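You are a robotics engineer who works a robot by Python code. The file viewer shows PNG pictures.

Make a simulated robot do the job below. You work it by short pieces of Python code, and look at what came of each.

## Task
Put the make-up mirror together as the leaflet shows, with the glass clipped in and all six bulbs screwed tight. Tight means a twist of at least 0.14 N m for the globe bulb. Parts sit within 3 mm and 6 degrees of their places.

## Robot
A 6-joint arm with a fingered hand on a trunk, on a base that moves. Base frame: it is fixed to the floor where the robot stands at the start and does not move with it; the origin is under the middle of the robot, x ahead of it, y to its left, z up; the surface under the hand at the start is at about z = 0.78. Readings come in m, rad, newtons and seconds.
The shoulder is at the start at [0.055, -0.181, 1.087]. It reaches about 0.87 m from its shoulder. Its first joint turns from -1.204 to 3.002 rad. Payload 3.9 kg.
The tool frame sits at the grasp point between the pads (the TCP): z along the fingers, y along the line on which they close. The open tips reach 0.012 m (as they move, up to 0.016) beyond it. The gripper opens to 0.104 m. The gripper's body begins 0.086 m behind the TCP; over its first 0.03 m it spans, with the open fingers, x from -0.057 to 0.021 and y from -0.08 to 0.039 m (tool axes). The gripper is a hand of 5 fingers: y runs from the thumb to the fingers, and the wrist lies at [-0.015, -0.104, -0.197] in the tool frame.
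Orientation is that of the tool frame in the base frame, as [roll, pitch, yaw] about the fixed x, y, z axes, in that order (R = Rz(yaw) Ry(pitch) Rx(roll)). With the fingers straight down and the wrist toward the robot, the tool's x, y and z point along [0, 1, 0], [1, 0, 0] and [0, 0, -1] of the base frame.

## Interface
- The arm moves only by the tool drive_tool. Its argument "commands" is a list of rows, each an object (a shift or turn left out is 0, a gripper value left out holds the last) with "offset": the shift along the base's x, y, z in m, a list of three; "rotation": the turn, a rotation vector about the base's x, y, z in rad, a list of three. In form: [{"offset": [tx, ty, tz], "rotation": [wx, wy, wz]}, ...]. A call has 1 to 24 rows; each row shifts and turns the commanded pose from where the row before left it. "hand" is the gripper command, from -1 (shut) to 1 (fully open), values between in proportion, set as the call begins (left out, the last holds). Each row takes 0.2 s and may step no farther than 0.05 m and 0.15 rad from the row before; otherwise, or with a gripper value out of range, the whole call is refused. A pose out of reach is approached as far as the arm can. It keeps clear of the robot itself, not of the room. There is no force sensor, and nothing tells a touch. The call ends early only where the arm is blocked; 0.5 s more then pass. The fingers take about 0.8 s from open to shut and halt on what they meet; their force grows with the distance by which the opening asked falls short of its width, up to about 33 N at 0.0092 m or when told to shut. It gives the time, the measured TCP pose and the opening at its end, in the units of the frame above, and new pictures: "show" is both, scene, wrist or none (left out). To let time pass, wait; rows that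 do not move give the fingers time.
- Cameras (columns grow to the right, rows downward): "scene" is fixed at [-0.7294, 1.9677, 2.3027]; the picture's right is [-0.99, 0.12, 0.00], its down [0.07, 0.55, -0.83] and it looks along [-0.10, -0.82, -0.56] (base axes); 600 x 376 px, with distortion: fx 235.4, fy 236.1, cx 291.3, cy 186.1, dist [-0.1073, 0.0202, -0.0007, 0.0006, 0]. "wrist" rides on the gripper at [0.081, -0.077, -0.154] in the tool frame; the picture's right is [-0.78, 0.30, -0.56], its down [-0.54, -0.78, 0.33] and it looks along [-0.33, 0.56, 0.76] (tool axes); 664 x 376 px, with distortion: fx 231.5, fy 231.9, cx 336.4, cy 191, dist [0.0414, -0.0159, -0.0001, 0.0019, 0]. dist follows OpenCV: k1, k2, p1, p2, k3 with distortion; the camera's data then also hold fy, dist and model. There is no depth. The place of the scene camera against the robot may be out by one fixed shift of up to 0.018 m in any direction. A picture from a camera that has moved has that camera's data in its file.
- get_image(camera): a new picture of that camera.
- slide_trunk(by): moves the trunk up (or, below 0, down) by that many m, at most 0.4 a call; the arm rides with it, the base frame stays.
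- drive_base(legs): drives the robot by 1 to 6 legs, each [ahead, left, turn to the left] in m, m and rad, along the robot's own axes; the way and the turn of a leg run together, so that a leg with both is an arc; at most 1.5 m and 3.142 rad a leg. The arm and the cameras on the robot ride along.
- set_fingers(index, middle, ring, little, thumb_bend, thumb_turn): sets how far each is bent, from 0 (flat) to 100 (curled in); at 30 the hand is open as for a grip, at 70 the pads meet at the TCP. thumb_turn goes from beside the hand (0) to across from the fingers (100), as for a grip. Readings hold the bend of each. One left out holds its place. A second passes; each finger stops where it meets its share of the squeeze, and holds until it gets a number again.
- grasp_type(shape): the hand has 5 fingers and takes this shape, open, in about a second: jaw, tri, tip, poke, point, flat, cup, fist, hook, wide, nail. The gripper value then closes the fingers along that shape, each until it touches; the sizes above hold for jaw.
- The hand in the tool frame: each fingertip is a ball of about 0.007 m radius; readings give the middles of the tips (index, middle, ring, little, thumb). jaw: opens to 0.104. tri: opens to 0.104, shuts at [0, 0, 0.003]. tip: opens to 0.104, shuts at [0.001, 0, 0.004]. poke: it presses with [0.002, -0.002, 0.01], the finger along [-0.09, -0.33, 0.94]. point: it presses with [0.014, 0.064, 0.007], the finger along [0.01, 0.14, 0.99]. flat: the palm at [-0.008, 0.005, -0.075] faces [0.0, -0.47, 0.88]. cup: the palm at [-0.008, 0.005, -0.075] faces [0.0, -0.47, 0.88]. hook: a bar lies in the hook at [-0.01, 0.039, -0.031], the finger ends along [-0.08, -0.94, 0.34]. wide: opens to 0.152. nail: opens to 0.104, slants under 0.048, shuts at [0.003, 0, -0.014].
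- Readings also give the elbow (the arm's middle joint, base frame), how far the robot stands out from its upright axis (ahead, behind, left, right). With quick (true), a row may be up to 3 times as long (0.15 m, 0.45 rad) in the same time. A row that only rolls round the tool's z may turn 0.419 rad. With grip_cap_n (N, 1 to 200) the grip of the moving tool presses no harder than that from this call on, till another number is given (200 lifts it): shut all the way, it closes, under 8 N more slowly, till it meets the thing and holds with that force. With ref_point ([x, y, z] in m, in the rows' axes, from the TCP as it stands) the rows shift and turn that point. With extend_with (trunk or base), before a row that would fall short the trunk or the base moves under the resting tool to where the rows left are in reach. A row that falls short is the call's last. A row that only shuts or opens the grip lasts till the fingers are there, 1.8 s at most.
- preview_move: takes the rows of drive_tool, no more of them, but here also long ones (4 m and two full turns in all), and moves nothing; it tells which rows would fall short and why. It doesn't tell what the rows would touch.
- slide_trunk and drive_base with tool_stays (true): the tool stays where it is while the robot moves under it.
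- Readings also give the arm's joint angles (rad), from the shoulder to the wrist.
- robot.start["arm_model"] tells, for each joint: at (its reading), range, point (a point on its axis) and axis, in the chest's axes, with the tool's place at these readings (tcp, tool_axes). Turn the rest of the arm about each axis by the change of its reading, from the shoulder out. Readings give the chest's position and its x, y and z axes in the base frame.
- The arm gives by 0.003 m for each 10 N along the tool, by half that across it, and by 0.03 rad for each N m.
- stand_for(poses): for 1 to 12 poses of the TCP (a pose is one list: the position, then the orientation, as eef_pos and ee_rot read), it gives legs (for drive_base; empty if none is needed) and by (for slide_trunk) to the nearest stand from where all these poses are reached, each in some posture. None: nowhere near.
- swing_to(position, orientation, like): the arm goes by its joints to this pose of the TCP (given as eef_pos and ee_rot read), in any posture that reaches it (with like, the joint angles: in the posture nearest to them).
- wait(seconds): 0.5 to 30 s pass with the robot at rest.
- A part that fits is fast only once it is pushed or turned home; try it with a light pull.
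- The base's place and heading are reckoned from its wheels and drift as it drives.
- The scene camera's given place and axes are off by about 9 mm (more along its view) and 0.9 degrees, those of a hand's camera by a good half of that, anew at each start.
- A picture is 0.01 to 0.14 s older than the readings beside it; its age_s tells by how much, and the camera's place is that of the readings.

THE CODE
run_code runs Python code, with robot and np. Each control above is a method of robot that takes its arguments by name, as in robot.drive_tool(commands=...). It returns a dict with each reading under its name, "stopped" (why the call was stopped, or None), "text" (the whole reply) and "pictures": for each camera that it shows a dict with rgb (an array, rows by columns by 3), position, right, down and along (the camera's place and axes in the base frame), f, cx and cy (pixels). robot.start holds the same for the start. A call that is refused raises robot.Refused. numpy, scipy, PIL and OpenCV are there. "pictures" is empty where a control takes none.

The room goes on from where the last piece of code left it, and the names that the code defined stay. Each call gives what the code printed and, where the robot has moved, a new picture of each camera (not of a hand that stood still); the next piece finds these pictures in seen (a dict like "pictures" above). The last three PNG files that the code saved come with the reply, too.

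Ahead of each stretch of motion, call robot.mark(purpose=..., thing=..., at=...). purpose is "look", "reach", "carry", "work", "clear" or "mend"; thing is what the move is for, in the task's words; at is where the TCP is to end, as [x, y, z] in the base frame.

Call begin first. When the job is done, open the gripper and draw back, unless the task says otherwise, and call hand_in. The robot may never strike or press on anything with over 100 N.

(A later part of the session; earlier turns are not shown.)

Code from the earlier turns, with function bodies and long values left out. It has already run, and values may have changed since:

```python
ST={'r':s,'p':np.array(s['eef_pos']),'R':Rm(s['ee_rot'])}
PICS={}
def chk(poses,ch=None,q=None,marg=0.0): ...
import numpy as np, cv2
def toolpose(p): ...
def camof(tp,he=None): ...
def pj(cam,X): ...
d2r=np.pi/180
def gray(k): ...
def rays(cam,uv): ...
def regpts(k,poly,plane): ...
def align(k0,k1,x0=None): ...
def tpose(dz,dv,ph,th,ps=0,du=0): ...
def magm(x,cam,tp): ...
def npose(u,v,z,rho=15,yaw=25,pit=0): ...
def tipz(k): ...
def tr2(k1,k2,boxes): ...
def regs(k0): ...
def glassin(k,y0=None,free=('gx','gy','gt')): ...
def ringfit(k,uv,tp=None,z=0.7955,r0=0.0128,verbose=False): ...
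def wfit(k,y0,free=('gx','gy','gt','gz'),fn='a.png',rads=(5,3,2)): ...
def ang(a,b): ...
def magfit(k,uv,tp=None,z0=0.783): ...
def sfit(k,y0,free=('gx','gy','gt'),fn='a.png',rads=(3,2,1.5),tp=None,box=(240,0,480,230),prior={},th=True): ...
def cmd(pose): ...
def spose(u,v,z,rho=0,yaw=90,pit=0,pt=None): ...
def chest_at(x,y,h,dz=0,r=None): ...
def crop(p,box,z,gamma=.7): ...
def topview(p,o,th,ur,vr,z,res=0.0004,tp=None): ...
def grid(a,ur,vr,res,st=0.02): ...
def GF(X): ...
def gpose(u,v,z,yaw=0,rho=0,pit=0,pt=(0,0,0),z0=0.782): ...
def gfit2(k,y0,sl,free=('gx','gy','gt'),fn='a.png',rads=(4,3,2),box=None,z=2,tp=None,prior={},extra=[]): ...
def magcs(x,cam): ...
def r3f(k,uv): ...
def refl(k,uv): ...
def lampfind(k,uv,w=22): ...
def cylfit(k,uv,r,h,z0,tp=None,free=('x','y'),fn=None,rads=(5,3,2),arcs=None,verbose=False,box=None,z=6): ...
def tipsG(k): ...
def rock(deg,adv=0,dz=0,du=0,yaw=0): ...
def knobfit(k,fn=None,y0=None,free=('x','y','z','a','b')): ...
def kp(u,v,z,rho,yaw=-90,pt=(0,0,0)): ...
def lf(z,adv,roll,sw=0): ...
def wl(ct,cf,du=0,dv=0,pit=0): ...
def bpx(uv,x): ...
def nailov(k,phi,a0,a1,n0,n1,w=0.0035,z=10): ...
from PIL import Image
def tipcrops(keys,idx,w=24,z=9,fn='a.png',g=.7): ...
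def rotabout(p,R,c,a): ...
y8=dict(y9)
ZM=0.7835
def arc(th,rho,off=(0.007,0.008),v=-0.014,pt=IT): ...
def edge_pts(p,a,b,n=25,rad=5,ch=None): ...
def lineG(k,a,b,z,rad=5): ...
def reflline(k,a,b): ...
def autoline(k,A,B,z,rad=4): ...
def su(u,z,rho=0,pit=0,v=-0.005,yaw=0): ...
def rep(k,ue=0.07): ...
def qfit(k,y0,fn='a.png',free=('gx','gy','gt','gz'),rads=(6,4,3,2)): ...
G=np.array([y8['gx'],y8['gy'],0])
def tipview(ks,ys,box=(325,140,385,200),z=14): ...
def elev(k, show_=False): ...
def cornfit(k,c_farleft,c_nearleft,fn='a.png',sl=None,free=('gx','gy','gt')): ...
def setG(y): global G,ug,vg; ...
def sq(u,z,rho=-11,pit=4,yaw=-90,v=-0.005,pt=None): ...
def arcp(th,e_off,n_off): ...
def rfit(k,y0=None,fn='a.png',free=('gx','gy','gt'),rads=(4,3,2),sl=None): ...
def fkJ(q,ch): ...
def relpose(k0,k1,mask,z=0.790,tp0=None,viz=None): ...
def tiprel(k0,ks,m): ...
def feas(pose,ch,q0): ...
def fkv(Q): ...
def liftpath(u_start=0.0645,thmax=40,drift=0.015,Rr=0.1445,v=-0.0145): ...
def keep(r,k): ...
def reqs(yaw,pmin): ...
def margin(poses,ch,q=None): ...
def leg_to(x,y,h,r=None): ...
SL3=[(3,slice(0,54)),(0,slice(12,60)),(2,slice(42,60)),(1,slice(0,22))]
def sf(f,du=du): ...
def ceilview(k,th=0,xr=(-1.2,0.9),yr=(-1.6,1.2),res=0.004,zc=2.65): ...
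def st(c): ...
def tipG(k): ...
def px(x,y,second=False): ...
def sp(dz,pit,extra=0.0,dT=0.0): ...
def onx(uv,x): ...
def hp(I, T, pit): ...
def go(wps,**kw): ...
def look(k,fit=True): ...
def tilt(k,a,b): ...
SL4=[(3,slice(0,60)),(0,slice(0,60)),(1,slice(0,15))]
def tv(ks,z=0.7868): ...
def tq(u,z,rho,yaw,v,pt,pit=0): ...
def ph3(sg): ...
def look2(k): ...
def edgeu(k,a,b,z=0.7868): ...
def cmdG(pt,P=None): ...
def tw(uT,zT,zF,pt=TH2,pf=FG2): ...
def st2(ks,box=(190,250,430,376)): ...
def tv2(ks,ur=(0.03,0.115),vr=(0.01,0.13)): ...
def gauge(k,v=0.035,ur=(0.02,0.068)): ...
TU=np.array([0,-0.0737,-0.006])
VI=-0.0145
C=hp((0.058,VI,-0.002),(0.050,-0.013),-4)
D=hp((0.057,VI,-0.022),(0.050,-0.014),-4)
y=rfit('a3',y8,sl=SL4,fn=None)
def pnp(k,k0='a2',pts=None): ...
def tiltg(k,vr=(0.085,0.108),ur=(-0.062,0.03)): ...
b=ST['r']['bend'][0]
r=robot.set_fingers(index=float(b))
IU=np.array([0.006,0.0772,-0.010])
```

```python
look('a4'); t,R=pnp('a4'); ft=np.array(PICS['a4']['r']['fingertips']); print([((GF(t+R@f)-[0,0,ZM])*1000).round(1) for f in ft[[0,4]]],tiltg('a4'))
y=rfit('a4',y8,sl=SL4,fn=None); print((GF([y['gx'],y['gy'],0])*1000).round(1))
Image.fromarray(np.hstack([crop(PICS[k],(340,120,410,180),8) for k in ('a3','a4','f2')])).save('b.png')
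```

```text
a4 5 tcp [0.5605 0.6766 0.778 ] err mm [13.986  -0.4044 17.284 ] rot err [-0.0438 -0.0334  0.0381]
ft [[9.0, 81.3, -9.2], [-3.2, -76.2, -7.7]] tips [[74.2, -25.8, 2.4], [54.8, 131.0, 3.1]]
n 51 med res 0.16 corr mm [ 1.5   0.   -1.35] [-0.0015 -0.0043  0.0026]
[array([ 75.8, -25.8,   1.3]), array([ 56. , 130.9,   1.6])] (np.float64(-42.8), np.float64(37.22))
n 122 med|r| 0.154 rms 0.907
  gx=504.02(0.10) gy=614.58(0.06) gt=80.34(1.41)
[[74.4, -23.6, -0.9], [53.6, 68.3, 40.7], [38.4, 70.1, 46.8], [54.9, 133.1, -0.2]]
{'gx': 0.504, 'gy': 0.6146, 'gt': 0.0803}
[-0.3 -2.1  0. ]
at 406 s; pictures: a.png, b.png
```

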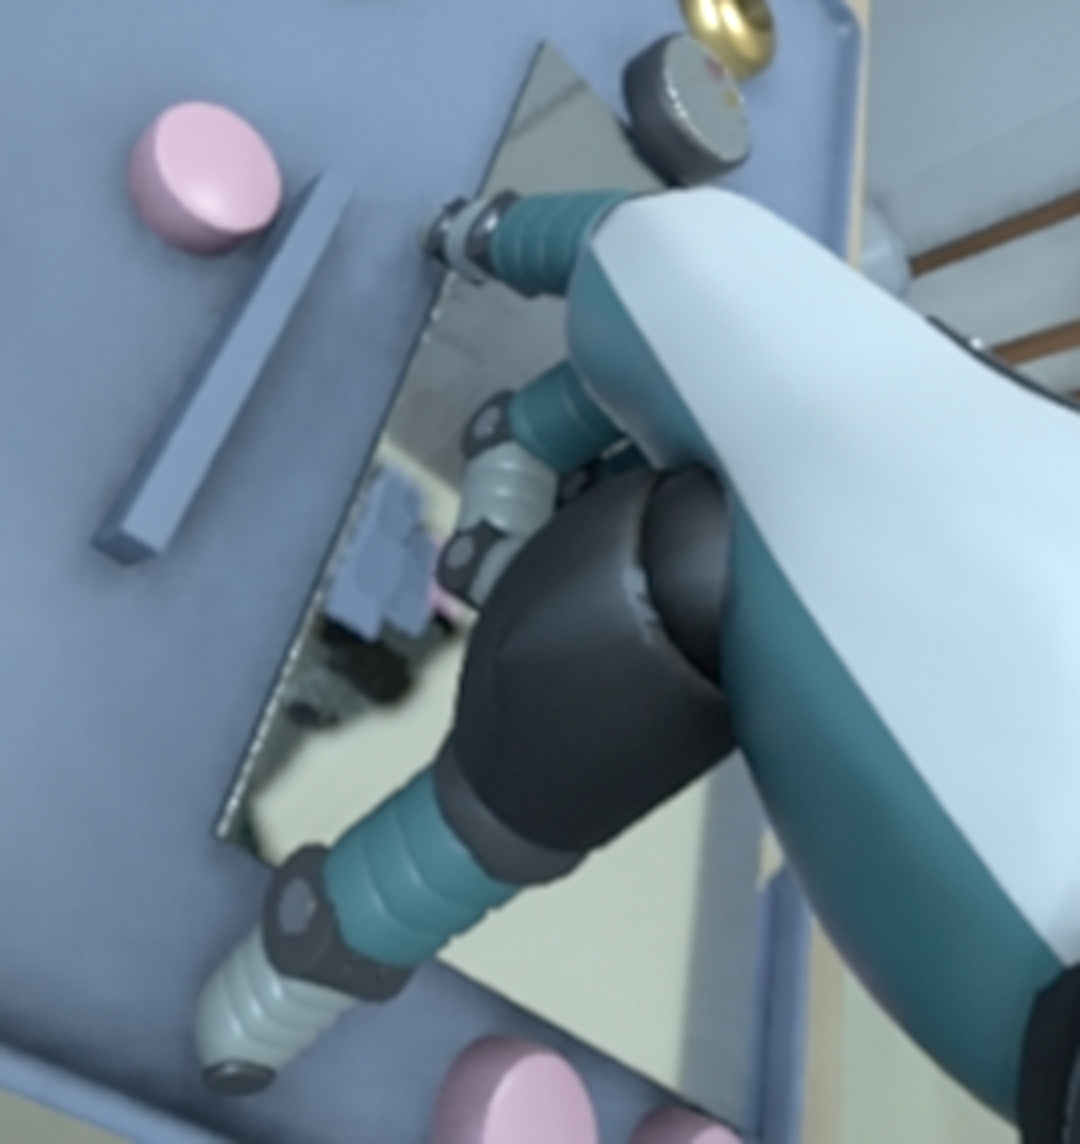

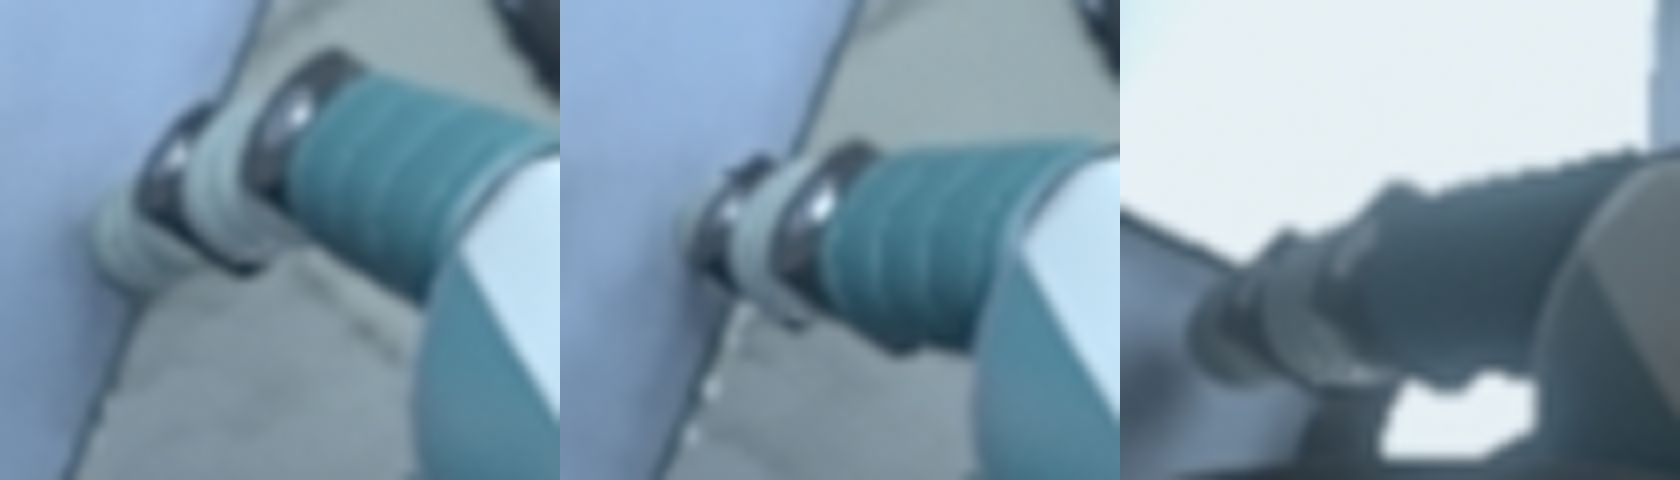

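```python
VI=-0.0202
E=hp((0.057,VI,-0.0065),(0.0505,-0.0148),-4); print(E[1:])
r=go([E[0]+(0.002,0.015)])
def lk(k):
    look(k); ft=np.array(PICS[k]['r']['fingertips']); print('bend',PICS[k]['r']['bend'][0],'tilt',tiltg(k))
lk('a5')
```

```text
(array([  1.8007, -90.0362]), array([ 0.0505,  0.1305, -0.0148]))
t 407.7 pos [0.5552, 0.6735, 0.7794] rot [3.118, 0.058, 0.104] gap 0.1421 q [0.157, 0.082, 0.0, 1.319, -0.579, -1.281, 1.267] stopped None
  err mm [ 8.5 -2.7 13. ] rad [ 0.009 -0.011  0.023]
a5 5 tcp [0.5582 0.6726 0.7786] err mm [11.4785 -3.6058 12.1331] rot err [ 0.0066 -0.0162  0.0218]
ft [[11.5, 77.8, -7.1], [-3.3, -78.1, -10.6]] tips [[72.1, -26.0, 3.6], [53.9, 129.6, 3.8]]
bend 16.0 tilt (np.float64(-37.2), np.float64(37.27))
at 408 s; pictures: scene, wrist, a.png
```

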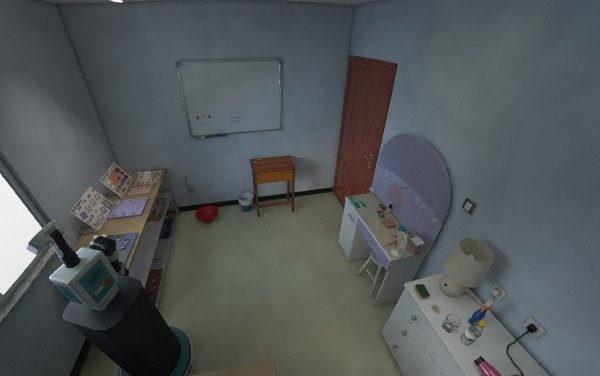

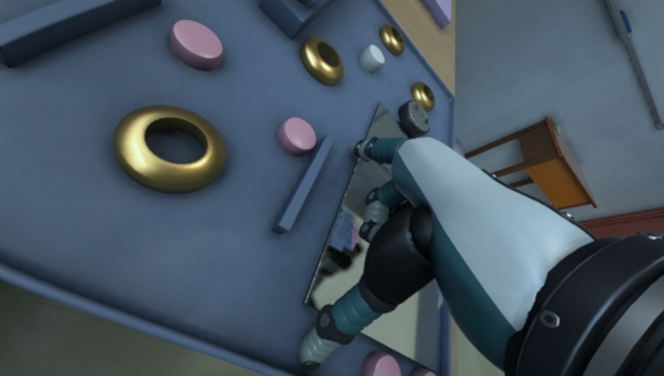

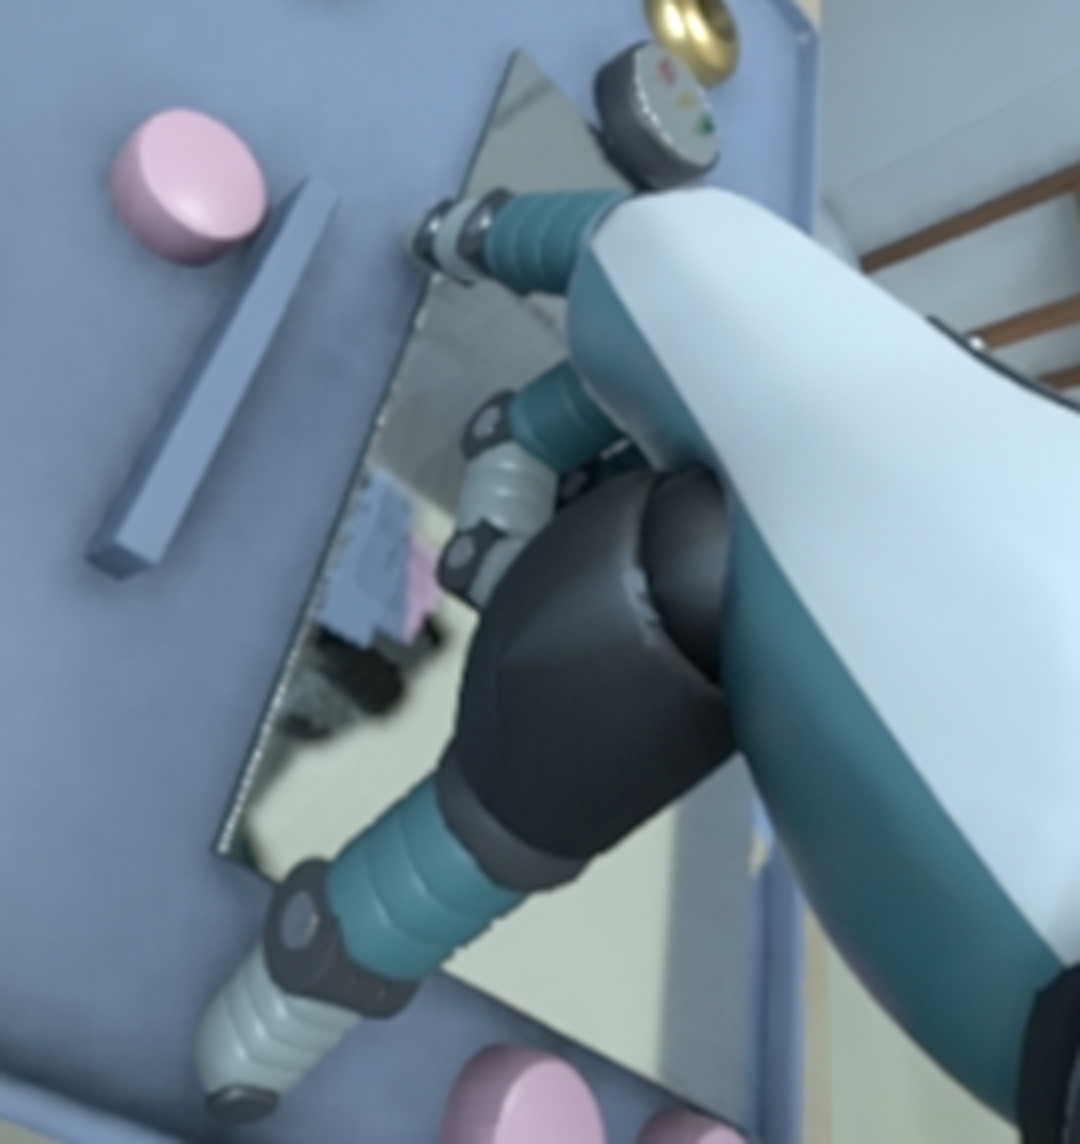

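```python
F=hp((0.056,VI-0.001,0.0068),(0.051,-0.0135),-9); print(F[1:])
r=go([F[0]+(0.004,0.05)])
lk('a6')
```

```text
(array([  6.6713, -91.6439]), array([ 0.051 ,  0.1284, -0.0135]))
t 408.8 pos [0.55, 0.673, 0.7843] rot [3.051, 0.149, 0.061] gap 0.1382 q [0.194, 0.047, 0.0, 1.25, -0.71, -1.337, 1.288] stopped None
  err mm [ 4.  -1.  10.3] rad [ 0.026 -0.007  0.005]
a6 5 tcp [0.5544 0.6727 0.7829] err mm [ 8.3778 -1.3616  8.8909] rot err [ 0.0272 -0.0086  0.0039]
ft [[9.9, 74.3, -4.9], [-1.9, -77.9, -9.1]] tips [[64.6, -22.1, 9.3], [54.7, 130.2, 1.7]]
bend 18.0 tilt (np.float64(-13.6), np.float64(36.98))
at 409 s; pictures: scene, wrist, a.png
```

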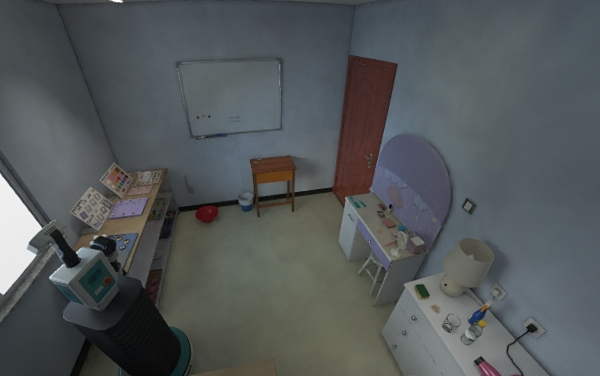

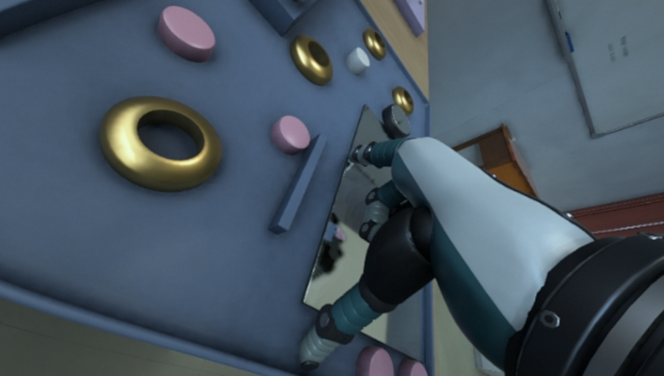

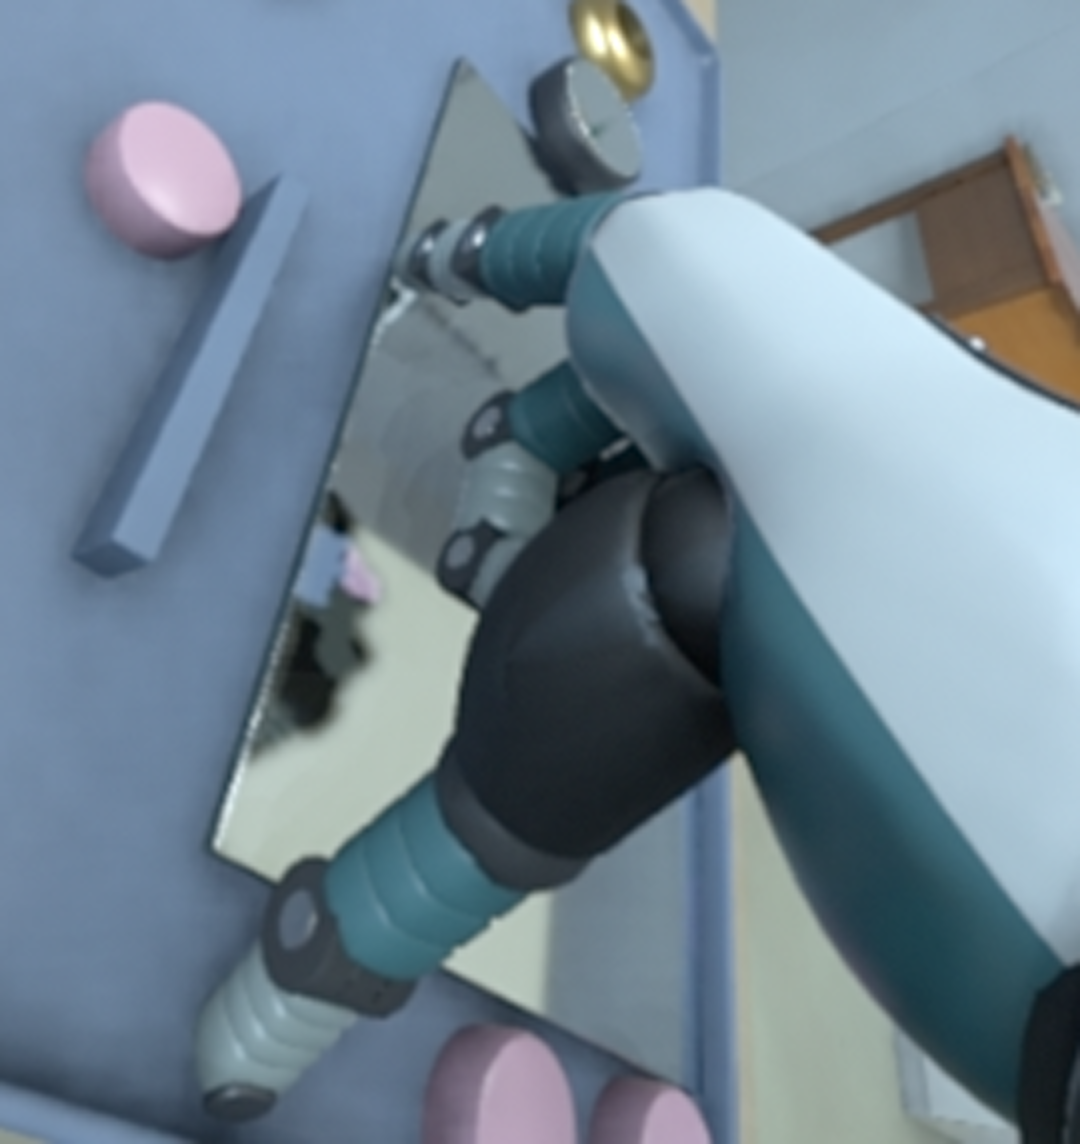

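```python
y=rfit('a6',y8,sl=SL4,fn=None); print((GF([y['gx'],y['gy'],0])*1000).round(1))
setG(dict(gx=0.5025,gy=0.6146,gt=0.081)); VI=-0.020
U0=(ST['p']+[0,0,0.02],ST['R'])
H=hp((0.083,VI,0.016),(0.083,0.016),11); A0=hp((0.082,VI,0.009),(0.083,0.005),11); A=hp((0.081,VI,0.002),(0.082,-0.0125),11); B=hp((0.060,VI,0.001),(0.080,-0.0135),11); C=hp((0.059,VI,-0.020),(0.080,-0.0145),11)
for P in (H,A,B,C): print(P[1],P[2])
chk([H[0],C[0],hp((0.059,VI,0.01),(0.084,-0.0135),-33)[0],hp((0.054,VI,0.04),(0.084,-0.0135),-33)[0]])
robot.mark(purpose='mend',thing='glass',at=[float(x) for x in C[0][0]])
r=go([U0+(0.02,0.1),H[0]+(0.02,0.12),A0[0]+(0.008,0.1),A[0]+(0.006,0.04),B[0]+(0.004,0.04)])
lk('b1'); y=rfit('b1',y8,sl=SL3,fn=None); print((GF([y['gx'],y['gy'],0])*1000).round(1))
```

```text
n 122 med|r| 0.564 rms 1.112
  gx=503.68(0.14) gy=614.66(0.14) gt=87.66(1.55)
[[65.1, -20.5, 6.0], [53.9, 69.6, 44.7], [39.6, 73.1, 52.1], [56.2, 131.8, -1.6]]
{'gx': 0.5037, 'gy': 0.6147, 'gt': 0.0877}
[-0.6 -2.   0. ]
[ -1.9611 -92.3188] [0.083  0.1311 0.016 ]
[  3.6526 -91.6361] [ 0.082   0.1304 -0.0125]
[  3.6526 -98.898 ] [ 0.08    0.129  -0.0135]
[  -4.0886 -100.7218] [ 0.08    0.1295 -0.0145]
[0.576 0.678 0.793] [ 0.11  0.12  0.    1.43 -0.43 -1.19  1.4 ] OK
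[0.563 0.676 0.759] [ 0.12  0.12  0.    1.32 -0.45 -1.18  1.56] OK
[0.56  0.675 0.778] [ 0.77  0.    0.    0.3  -0.86 -1.5   1.58] FAIL 0.053
[0.558 0.669 0.793] [ 0.85 -0.02  0.    0.3  -0.99 -1.59  1.79] FAIL 0.138
t 412.1 pos [0.5677, 0.6728, 0.7807] rot [3.107, -0.205, -0.071] gap 0.135 q [0.101, 0.082, 0.0, 1.367, -0.59, -1.182, 1.576] stopped None
  err mm [ 3.9 -2.1 10.6] rad [ 0.028 -0.015  0.009]
b1 5 tcp [0.573  0.6711 0.7823] err mm [ 9.2627 -3.8054 12.1782] rot err [ 0.0258 -0.0173  0.0099]
ft [[11.8, 71.9, -3.4], [2.8, -78.5, -9.3]] tips [[74.3, -21.8, 7.1], [88.1, 128.3, 5.7]]
bend 20.0 tilt (np.float64(-31.2), np.float64(43.74))
n 118 med|r| 0.203 rms 0.882
  gx=502.19(0.14) gy=612.89(0.05) gt=74.38(1.79)
[[74.9, -19.6, 3.8], [58.1, 69.1, 41.2], [42.5, 74.2, 43.2], [87.7, 130.6, 2.4]]
{'gx': 0.5022, 'gy': 0.6129, 'gt': 0.0744}
[-0.4 -1.7  0. ]
at 412 s; pictures: scene, wrist, a.png
```

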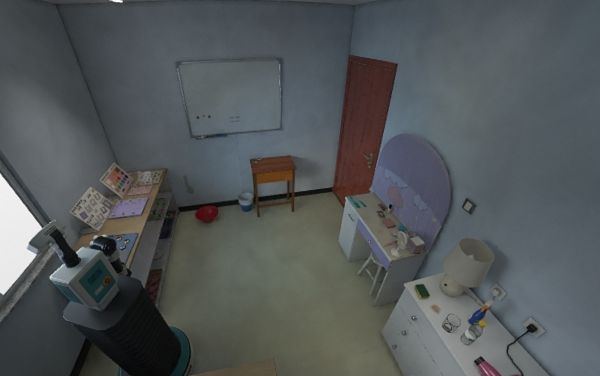

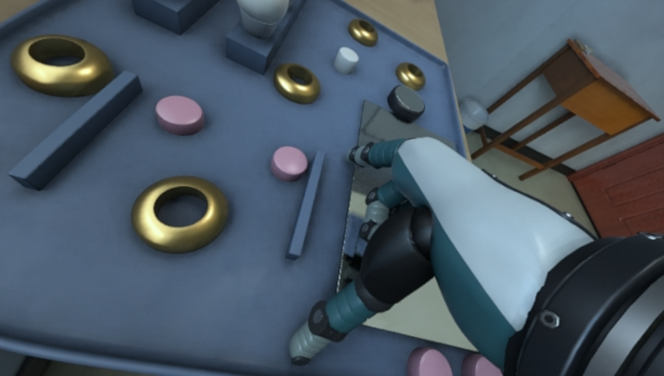

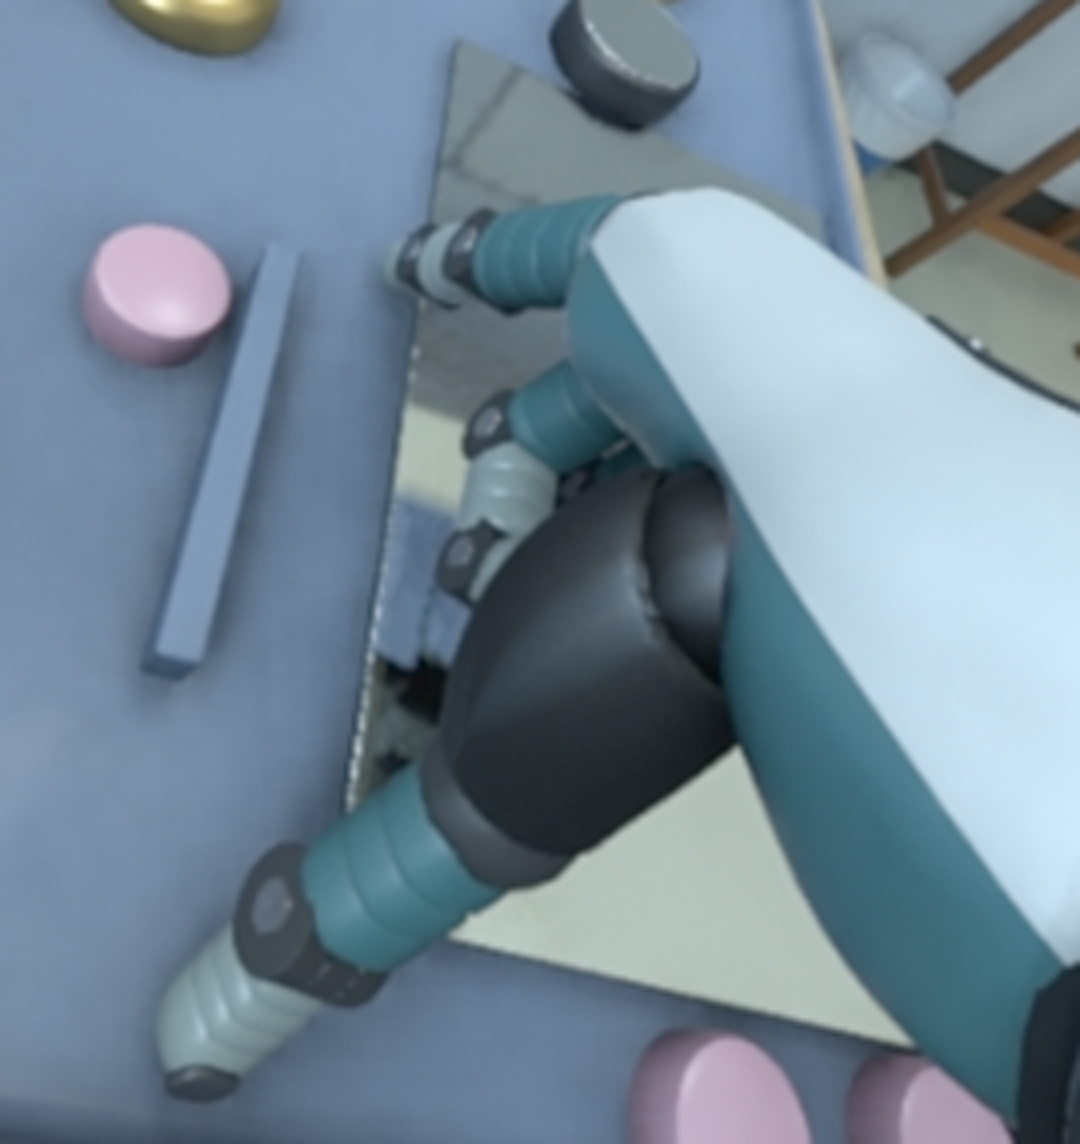

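```python
r=ST['r']; q0=np.array(r['joint angles']); bx,by,bh=r['robot x, y, heading']
seq=[C[0]]+[hp((0.059,VI,z),(0.083,-0.0135),p)[0] for z,p in ((-0.015,-15),(0.0,-25),(0.008,-30),(0.018,-30),(0.03,-30))]+[sq(*arcp(28,0,0),8,-28,-100,VI),sq(*arcp(40,-0.005,0),-8,-25,-95,VI),sq(*arcp(62,-0.015,-.005),-15,-5,-65,VI),sq(*arcp(70,-0.02,-.007),-15,0,0,VI)]
for dz in (0,-0.03,-0.06,-0.09):
    for dx,dy in ((0,0),(0.03,0),(0.03,0.02)):
        print(dz,dx,dy,margin(seq,chest_at(bx+dx,by+dy,bh,dz),q0).round(2))
```

```text
0 0 0 [ 0.29  0.22  0.16  0.03  0.   -0.19  0.18  0.14  0.34 -0.09]
0 0.03 0 [ 0.32  0.24  0.2   0.18  0.16  0.13  0.2   0.1   0.41 -0.3 ]
0 0.03 0.02 [ 0.36  0.28  0.24  0.15  0.13  0.09  0.24  0.13  0.45 -0.25]
-0.03 0 0 [ 0.29  0.23  0.19  0.16  0.14  0.11  0.18  0.07  0.28 -0.24]
-0.03 0.03 0 [ 0.33  0.25  0.21  0.19  0.18  0.17  0.2   0.03  0.33 -0.42]
-0.03 0.03 0.02 [ 0.37  0.29  0.24  0.22  0.21  0.2   0.24  0.05  0.38 -0.37]
-0.06 0 0 [ 0.3   0.23  0.19  0.17  0.16  0.15  0.18 -0.    0.24 -0.33]
-0.06 0.03 0 [ 0.34  0.25  0.21  0.19  0.18  0.17  0.2  -0.08 -0.03 -0.43]
-0.06 0.03 0.02 [ 0.39  0.29  0.25  0.23  0.22  0.2   0.22 -0.04 -0.04 -0.41]
-0.09 0 0 [ 0.31  0.23  0.19  0.18  0.16  0.15  0.17 -0.12  0.22 -0.37]
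-0.09 0.03 0 [ 0.35  0.26  0.21  0.2   0.18  0.17  0.14 -0.19 -0.11 -0.54]
-0.09 0.03 0.02 [ 0.41  0.28  0.24  0.23  0.22  0.21  0.16 -0.16 -0.17 -0.48]
at 412 s; pictures: none, as the robot has not moved
```

```python
D=hp((0.059,VI-0.001,-0.019),(0.0815,-0.015),-10); print(D[1:])
r=go([C[0]+(0.005,0.04),D[0]+(0.004,0.07)])
lk('b2'); y=rfit('b2',y8,sl=SL3,fn=None); print((GF([y['gx'],y['gy'],0])*1000).round(1))
```

```text
(array([  -2.6586, -100.612 ]), array([ 0.0815,  0.1283, -0.015 ]))
t 414.4 pos [0.5721, 0.6733, 0.782] rot [3.12, 0.145, -0.104] gap 0.1376 q [0.344, 0.052, 0.0, 1.068, -0.635, -1.426, 1.415] stopped None
  err mm [10.8 -2.  21.4] rad [-0.07  -0.022  0.011]
b2 5 tcp [0.5747 0.673  0.7811] err mm [13.4257 -2.3647 20.4581] rot err [-0.0692 -0.0275  0.0074]
ft [[11.1, 74.8, -6.2], [-3.2, -76.8, -9.3]] tips [[74.6, -23.3, 3.7], [89.1, 128.3, 5.7]]
bend 17.0 tilt (np.float64(-59.6), np.float64(27.98))
n 128 med|r| 0.077 rms 0.602
  gx=501.18(0.11) gy=614.71(0.06) gt=69.49(1.26)
[[76.2, -22.6, 0.4], [77.4, 66.1, 43.9], [63.6, 71.3, 51.4], [88.9, 129.2, 2.4]]
{'gx': 0.5012, 'gy': 0.6147, 'gt': 0.0695}
[-1.3  0.2  0. ]
at 414 s; pictures: scene, wrist, a.png
```

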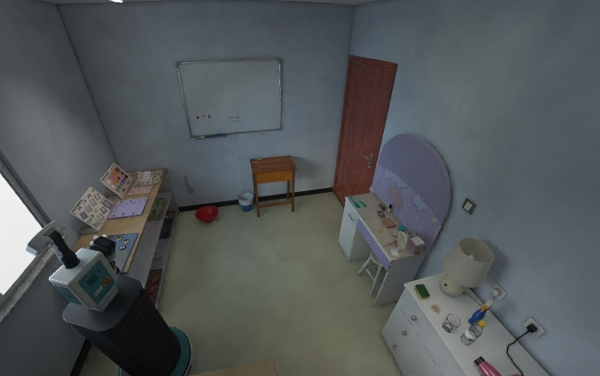

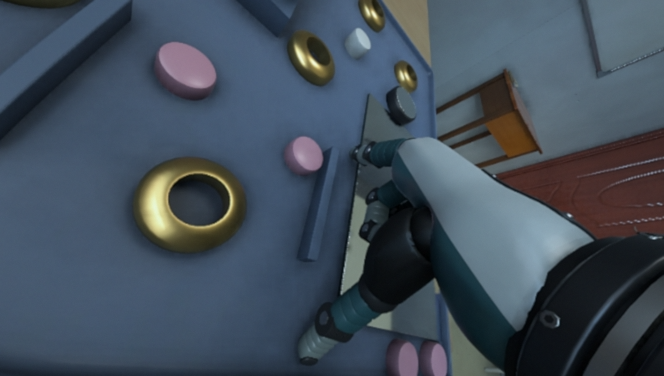

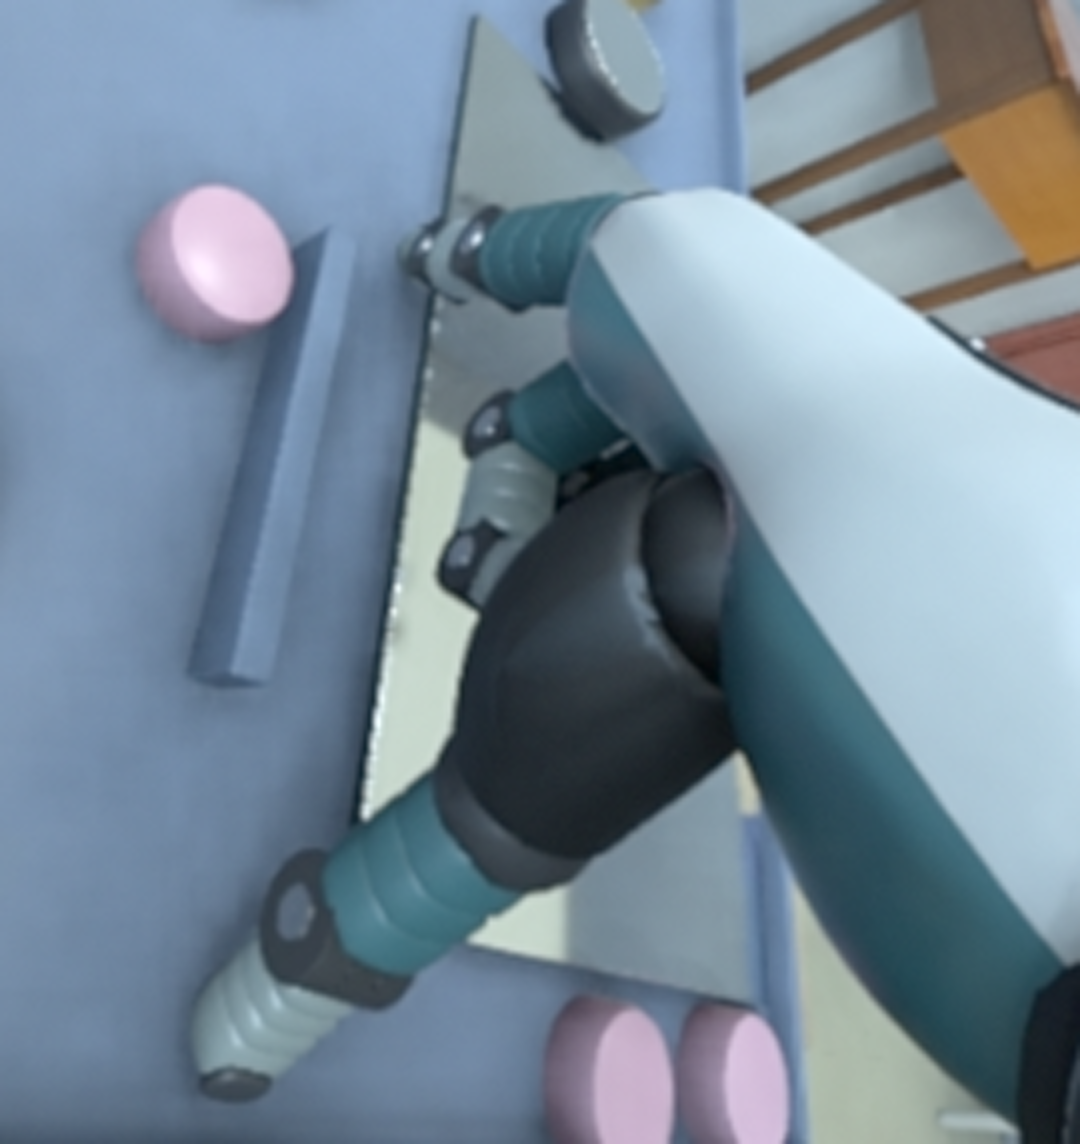

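```python
def tiltg(k,vr=(0.102,0.111),span=(34,46)):
    p=PICS[k]; c=GF(camof(toolpose(p))[0]); h=c[2]-0.7868; ur=(max(-0.064,c[0]-h/np.tan(span[0]*d2r)),min(0.062,c[0]-h/np.tan(span[1]*d2r)))
    a=topview(p,G,y8['gt'],ur,vr,0.7868,res=0.0002); us=np.arange(ur[1],ur[0],-0.0002)
    g=np.median(a[...,1]-a[...,2]*0.7,1); d=np.gradient(cv2.GaussianBlur(g[:,None],(1,17),4)[:,0]); i=np.argmin(d[5:-5])+5
    return round(us[i]*1000,1),round(np.degrees(np.arctan2(h,c[0]-us[i])),2),round(d[i],2)
print(tiltg('b2'),tiltg('a6'),tiltg('u1'),tiltg('t9'))
E=hp((0.0585,VI-0.001,-0.003),(0.082,-0.0145),-19); print(E[1:])
r=go([E[0]+(0.004,0.04)])
lk('b3'); y=rfit('b3',y8,sl=SL3,fn=None); print((GF([y['gx'],y['gy'],0])*1000).round(1))
```

```text
(np.float64(10.9), np.float64(36.55), np.float32(-1.18)) (np.float64(-12.2), np.float64(36.93), np.float32(-1.21)) (np.float64(47.0), np.float64(36.22), np.float32(-1.11)) (np.float64(12.8), np.float64(39.86), np.float32(-1.18))
(array([   3.8902, -102.8976]), array([ 0.082 ,  0.1278, -0.0145]))
t 416.0 pos [0.5699, 0.6724, 0.7827] rot [3.073, 0.311, -0.133] gap 0.1377 q [0.452, 0.024, 0.0, 0.869, -0.735, -1.501, 1.405] stopped None
  err mm [ 9.7 -2.1 13.2] rad [-0.004 -0.02   0.011]
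b3 5 tcp [0.5726 0.6713 0.7816] err mm [12.401  -3.2044 12.0829] rot err [-0.0027 -0.0248  0.0111]
ft [[13.5, 72.7, -4.4], [-4.9, -78.0, -9.9]] tips [[74.4, -23.1, 2.8], [87.9, 128.2, 4.0]]
bend 19.0 tilt (np.float64(47.4), np.float64(34.25), np.float32(-0.04))
n 123 med|r| 0.132 rms 0.747
  gx=502.40(0.13) gy=614.48(0.07) gt=74.33(1.68)
[[74.7, -22.5, -0.5], [82.9, 65.1, 43.5], [70.7, 70.7, 53.1], [87.1, 128.9, 0.7]]
{'gx': 0.5024, 'gy': 0.6145, 'gt': 0.0743}
[-0.1 -0.1  0. ]
at 416 s; pictures: scene, wrist, a.png
```

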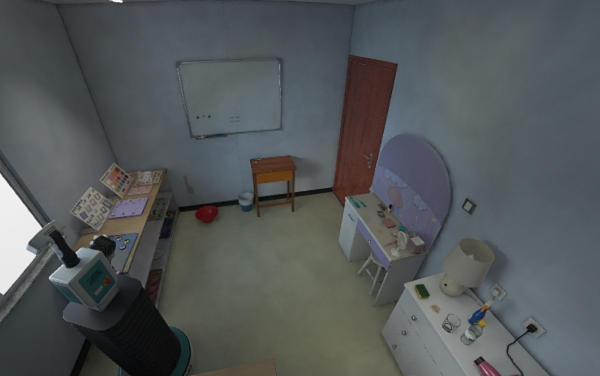

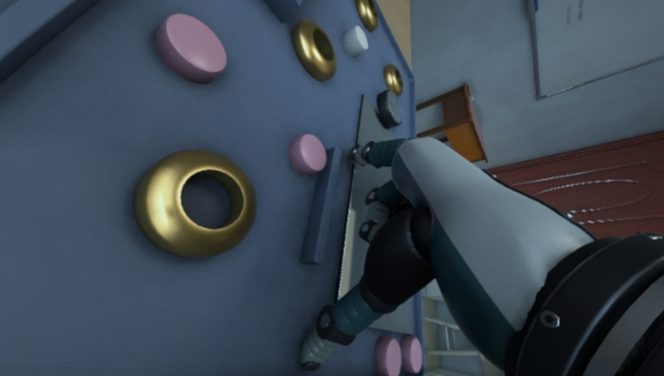

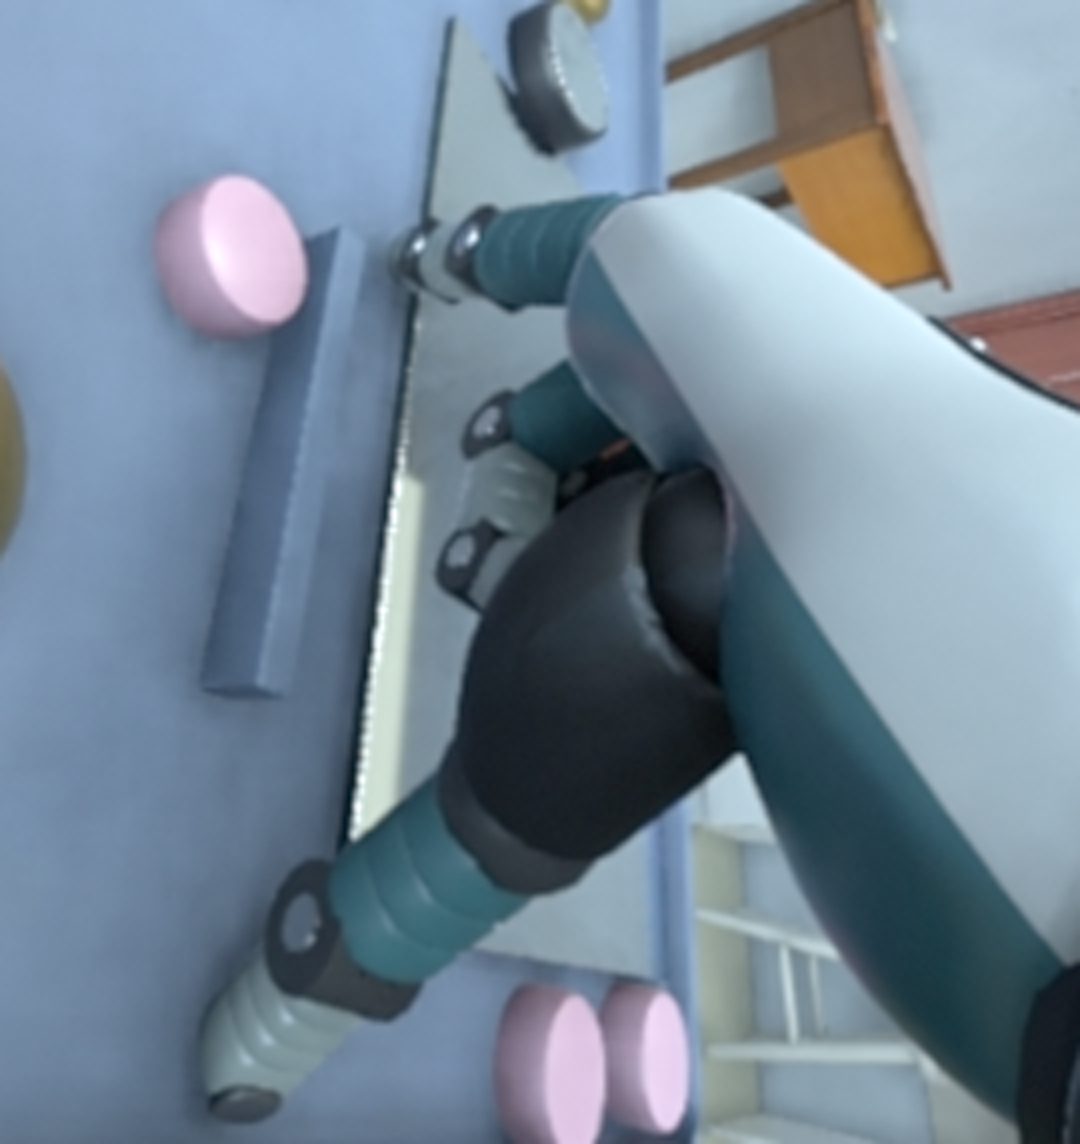

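```python
print(tiltg('b3',(0.05,0.08)), reflline('b3',(250+420/4,90+510/4),(250+396/4,90+780/4)))
```

```text
(np.float64(59.2), np.float64(36.29), np.float32(-1.25)) (array([0.2096, 0.113 , 0.1104]), np.float64(36.358989064052565), np.float64(178.8034468867439))
at 416 s; pictures: none, as the robot has not moved
```

```python
F=hp((0.0578,VI-0.0005,0.0085),(0.0825,-0.013),-24); print(F[1:])
r=go([F[0]+(0.003,0.04)])
lk('b4'); print(tiltg('b4',(0.03,0.06),(34,50)))
```

```text
(array([   8.479 , -105.7037]), array([ 0.0825,  0.127 , -0.013 ]))
t 416.8 pos [0.569, 0.6713, 0.7855] rot [3.023, 0.413, -0.174] gap 0.1365 q [0.539, 0.01, 0.0, 0.696, -0.801, -1.539, 1.438] stopped None
  err mm [ 9.5 -2.7  9.1] rad [ 0.025 -0.011  0.007]
b4 5 tcp [0.5719 0.6702 0.7843] err mm [12.4464 -3.853   7.883 ] rot err [ 0.0267 -0.0165  0.005 ]
ft [[13.4, 70.5, -2.6], [-5.6, -79.4, -10.8]] tips [[72.0, -21.9, 5.3], [89.6, 128.4, 4.4]]
Traceback (most recent call last):
  File "code319", line 3, in <module>
    lk('b4'); print(tiltg('b4',(0.03,0.06),(34,50)))
    ~~^^^^^^
  File "code312", line 5, in lk
    look(k); ft=np.array(PICS[k]['r']['fingertips']); print('bend',PICS[k]['r']['bend'][0],'tilt',tiltg(k))
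                                                                                                  ~~~~~^^^
  File "code317", line 3, in tiltg
    a=topview(p,G,y8['gt'],ur,vr,0.7868,res=0.0002); us=np.arange(ur[1],ur[0],-0.0002)
  File "code142", line 8, in topview
    return cv2.remap(p['rgb'].astype(np.float32),uv[...,0],uv[...,1],cv2.INTER_CUBIC)
           ~~~~~~~~~^^^^^^^^^^^^^^^^^^^^^^^^^^^^^^^^^^^^^^^^^^^^^^^^^^^^^^^^^^^^^^^^^
cv2.error: OpenCV(4.12.0) /io/opencv/modules/imgproc/src/imgwarp.cpp:1703: error: (-215:Assertion failed) !_map1.empty() in function 'remap'
at 417 s; pictures: scene, wrist, a.png
```

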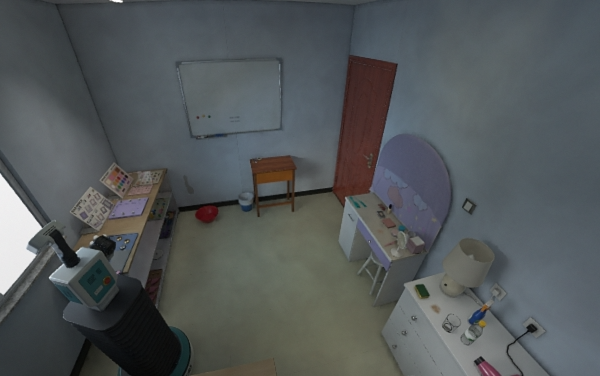

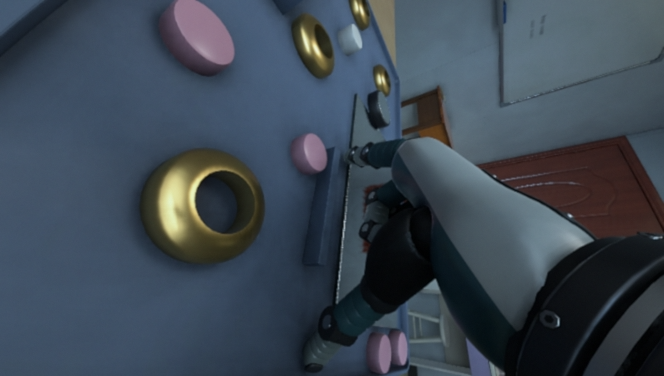

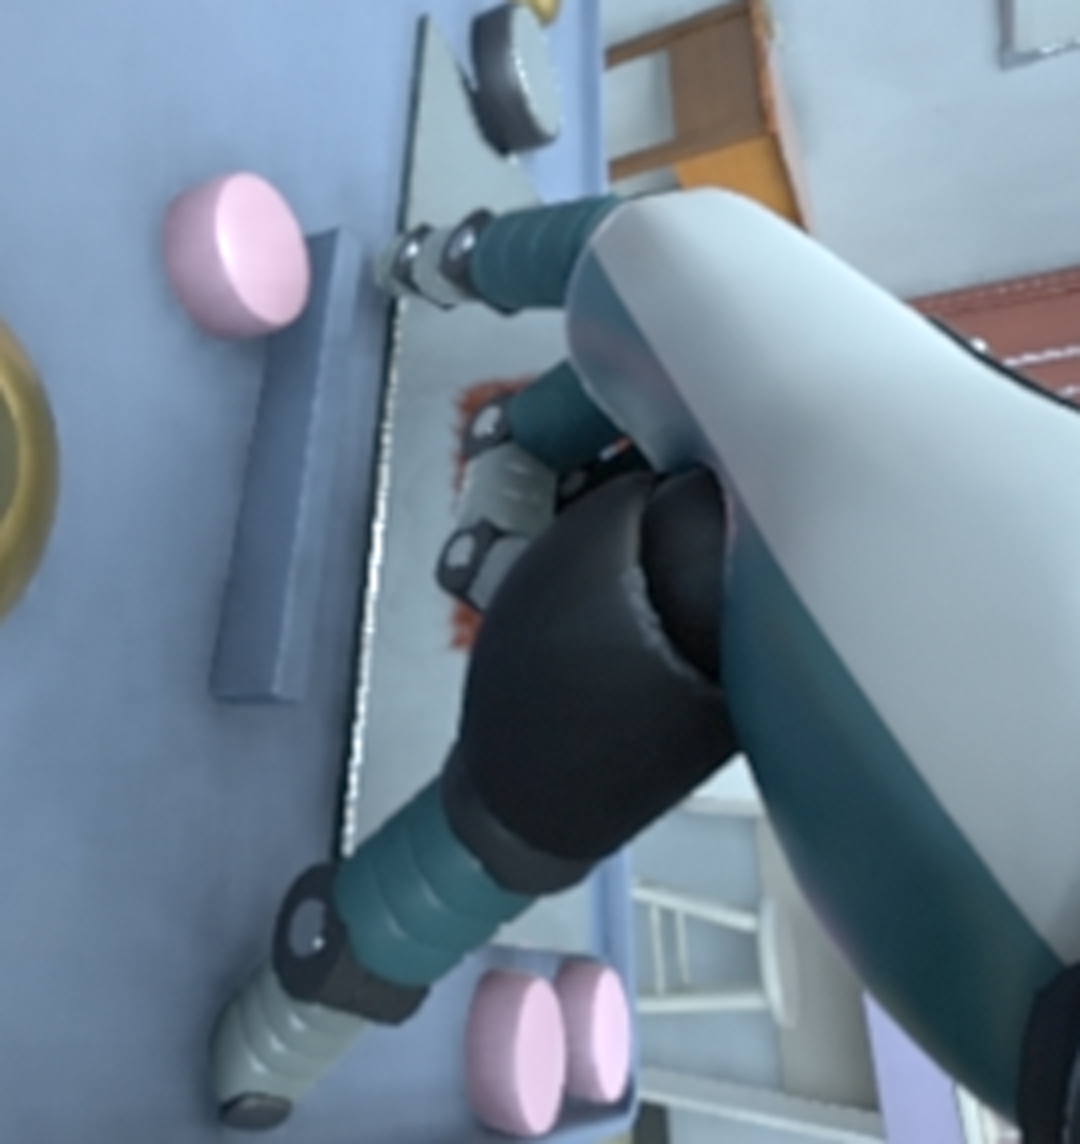

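```python
def prof(k,vr=(0.03,0.06),z=0.7868,ur=(0.03,0.125)):
    a=topview(PICS[k],G,y8['gt'],ur,vr,z,res=0.0002); return a
ims=[]
for k in ('b2','b3','b4'):
    a=grid(topview(PICS[k],G,y8['gt'],(0.05,0.085),(-0.13,0.12),0.7868,res=0.0002),(0.05,0.085),(-0.13,0.12),0.0002,0.01)
    b=grid(topview(PICS[k],G,y8['gt'],(0.09,0.12),(-0.13,0.12),0.7935,res=0.0002),(0.09,0.12),(-0.13,0.12),0.0002,0.01)
    ims+= [b,a,np.zeros((10,a.shape[1],3),np.uint8)]
Image.fromarray(np.vstack(ims)).save('a.png')
```

```text
at 417 s; pictures: a.png
```

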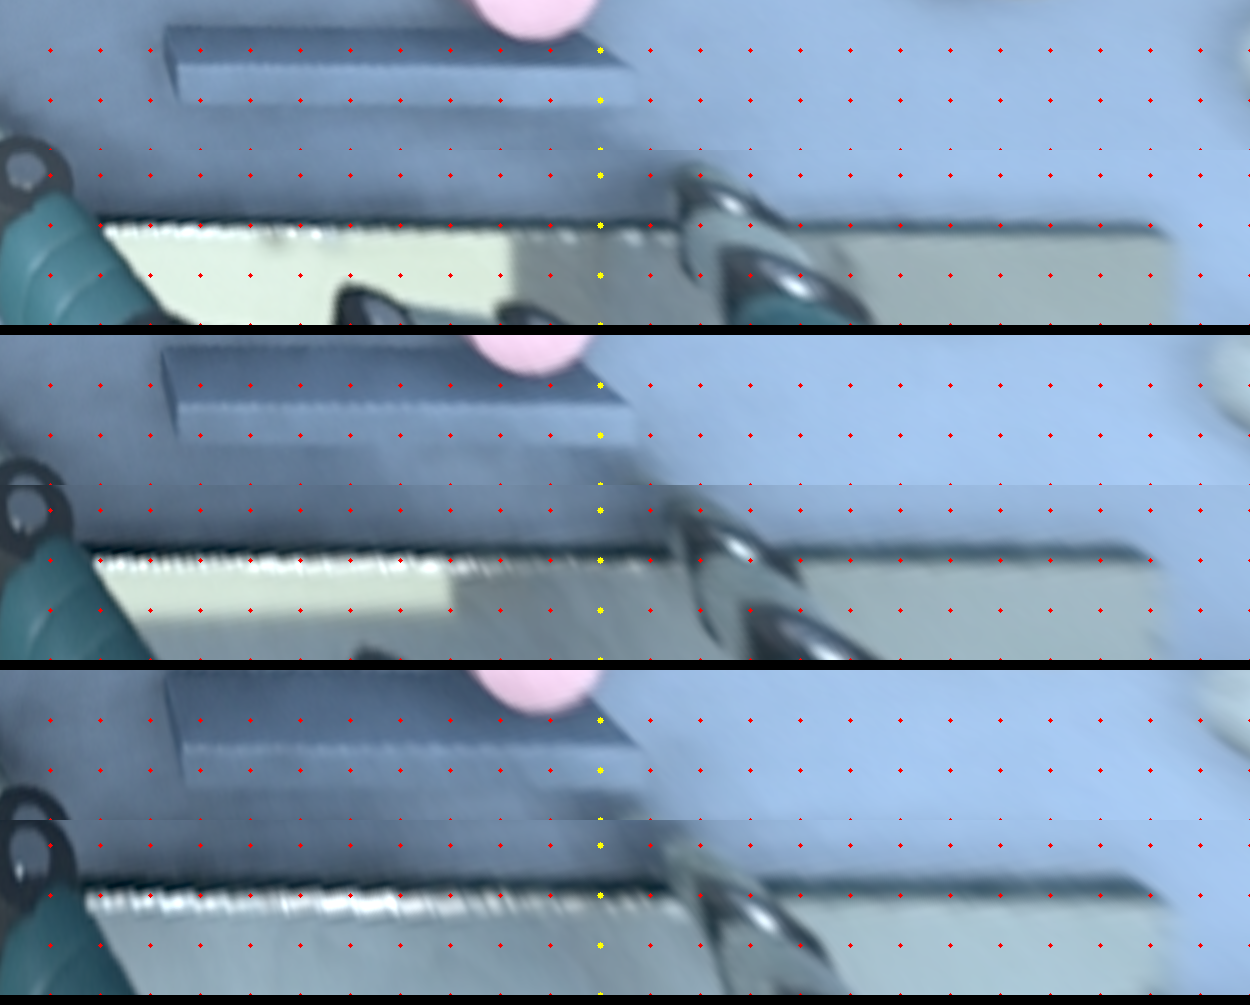

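```python
print([ (k,PICS[k]['r']['shape'],PICS[k]['r']['finger_gap'],np.round(np.array(PICS[k]['r']['fingertips'])[[0,4]]*1000,1).tolist()) for k in PICS if k[0]=='n' and k[1] in '12'])
cam=camof((np.zeros(3),np.eye(3)))
ims=[]
for k in ('n6','n9'):
    a=crop(PICS[k],(290,150,430,320),6,gamma=0.7).copy()
    for q in pj(cam,np.array(PICS[k]['r']['fingertips'])[[0,4]]): cv2.circle(a,(int((q[0]-290+.5)*6),int((q[1]-150+.5)*6)),3,(255,0,0),-1)
    ims.append(a)
Image.fromarray(np.hstack(ims)).save('a.png')
```

```text
[('n1', 'nail', 0.0399, [[0.7, 26.7, -13.2], [0.5, -26.9, -15.5]]), ('n2', 'nail', 0.0387, [[1.4, 26.9, -13.9], [0.8, -27.4, -15.0]]), ('n10', 'nail', 0.0366, [[1.9, 24.6, -14.2], [1.9, -27.3, -14.7]]), ('n11', 'nail', 0.0386, [[1.8, 26.9, -14.8], [1.9, -27.3, -14.7]]), ('n12', 'nail', 0.0363, [[2.3, 24.2, -15.6], [1.9, -27.3, -14.7]])]
at 417 s; pictures: a.png
```

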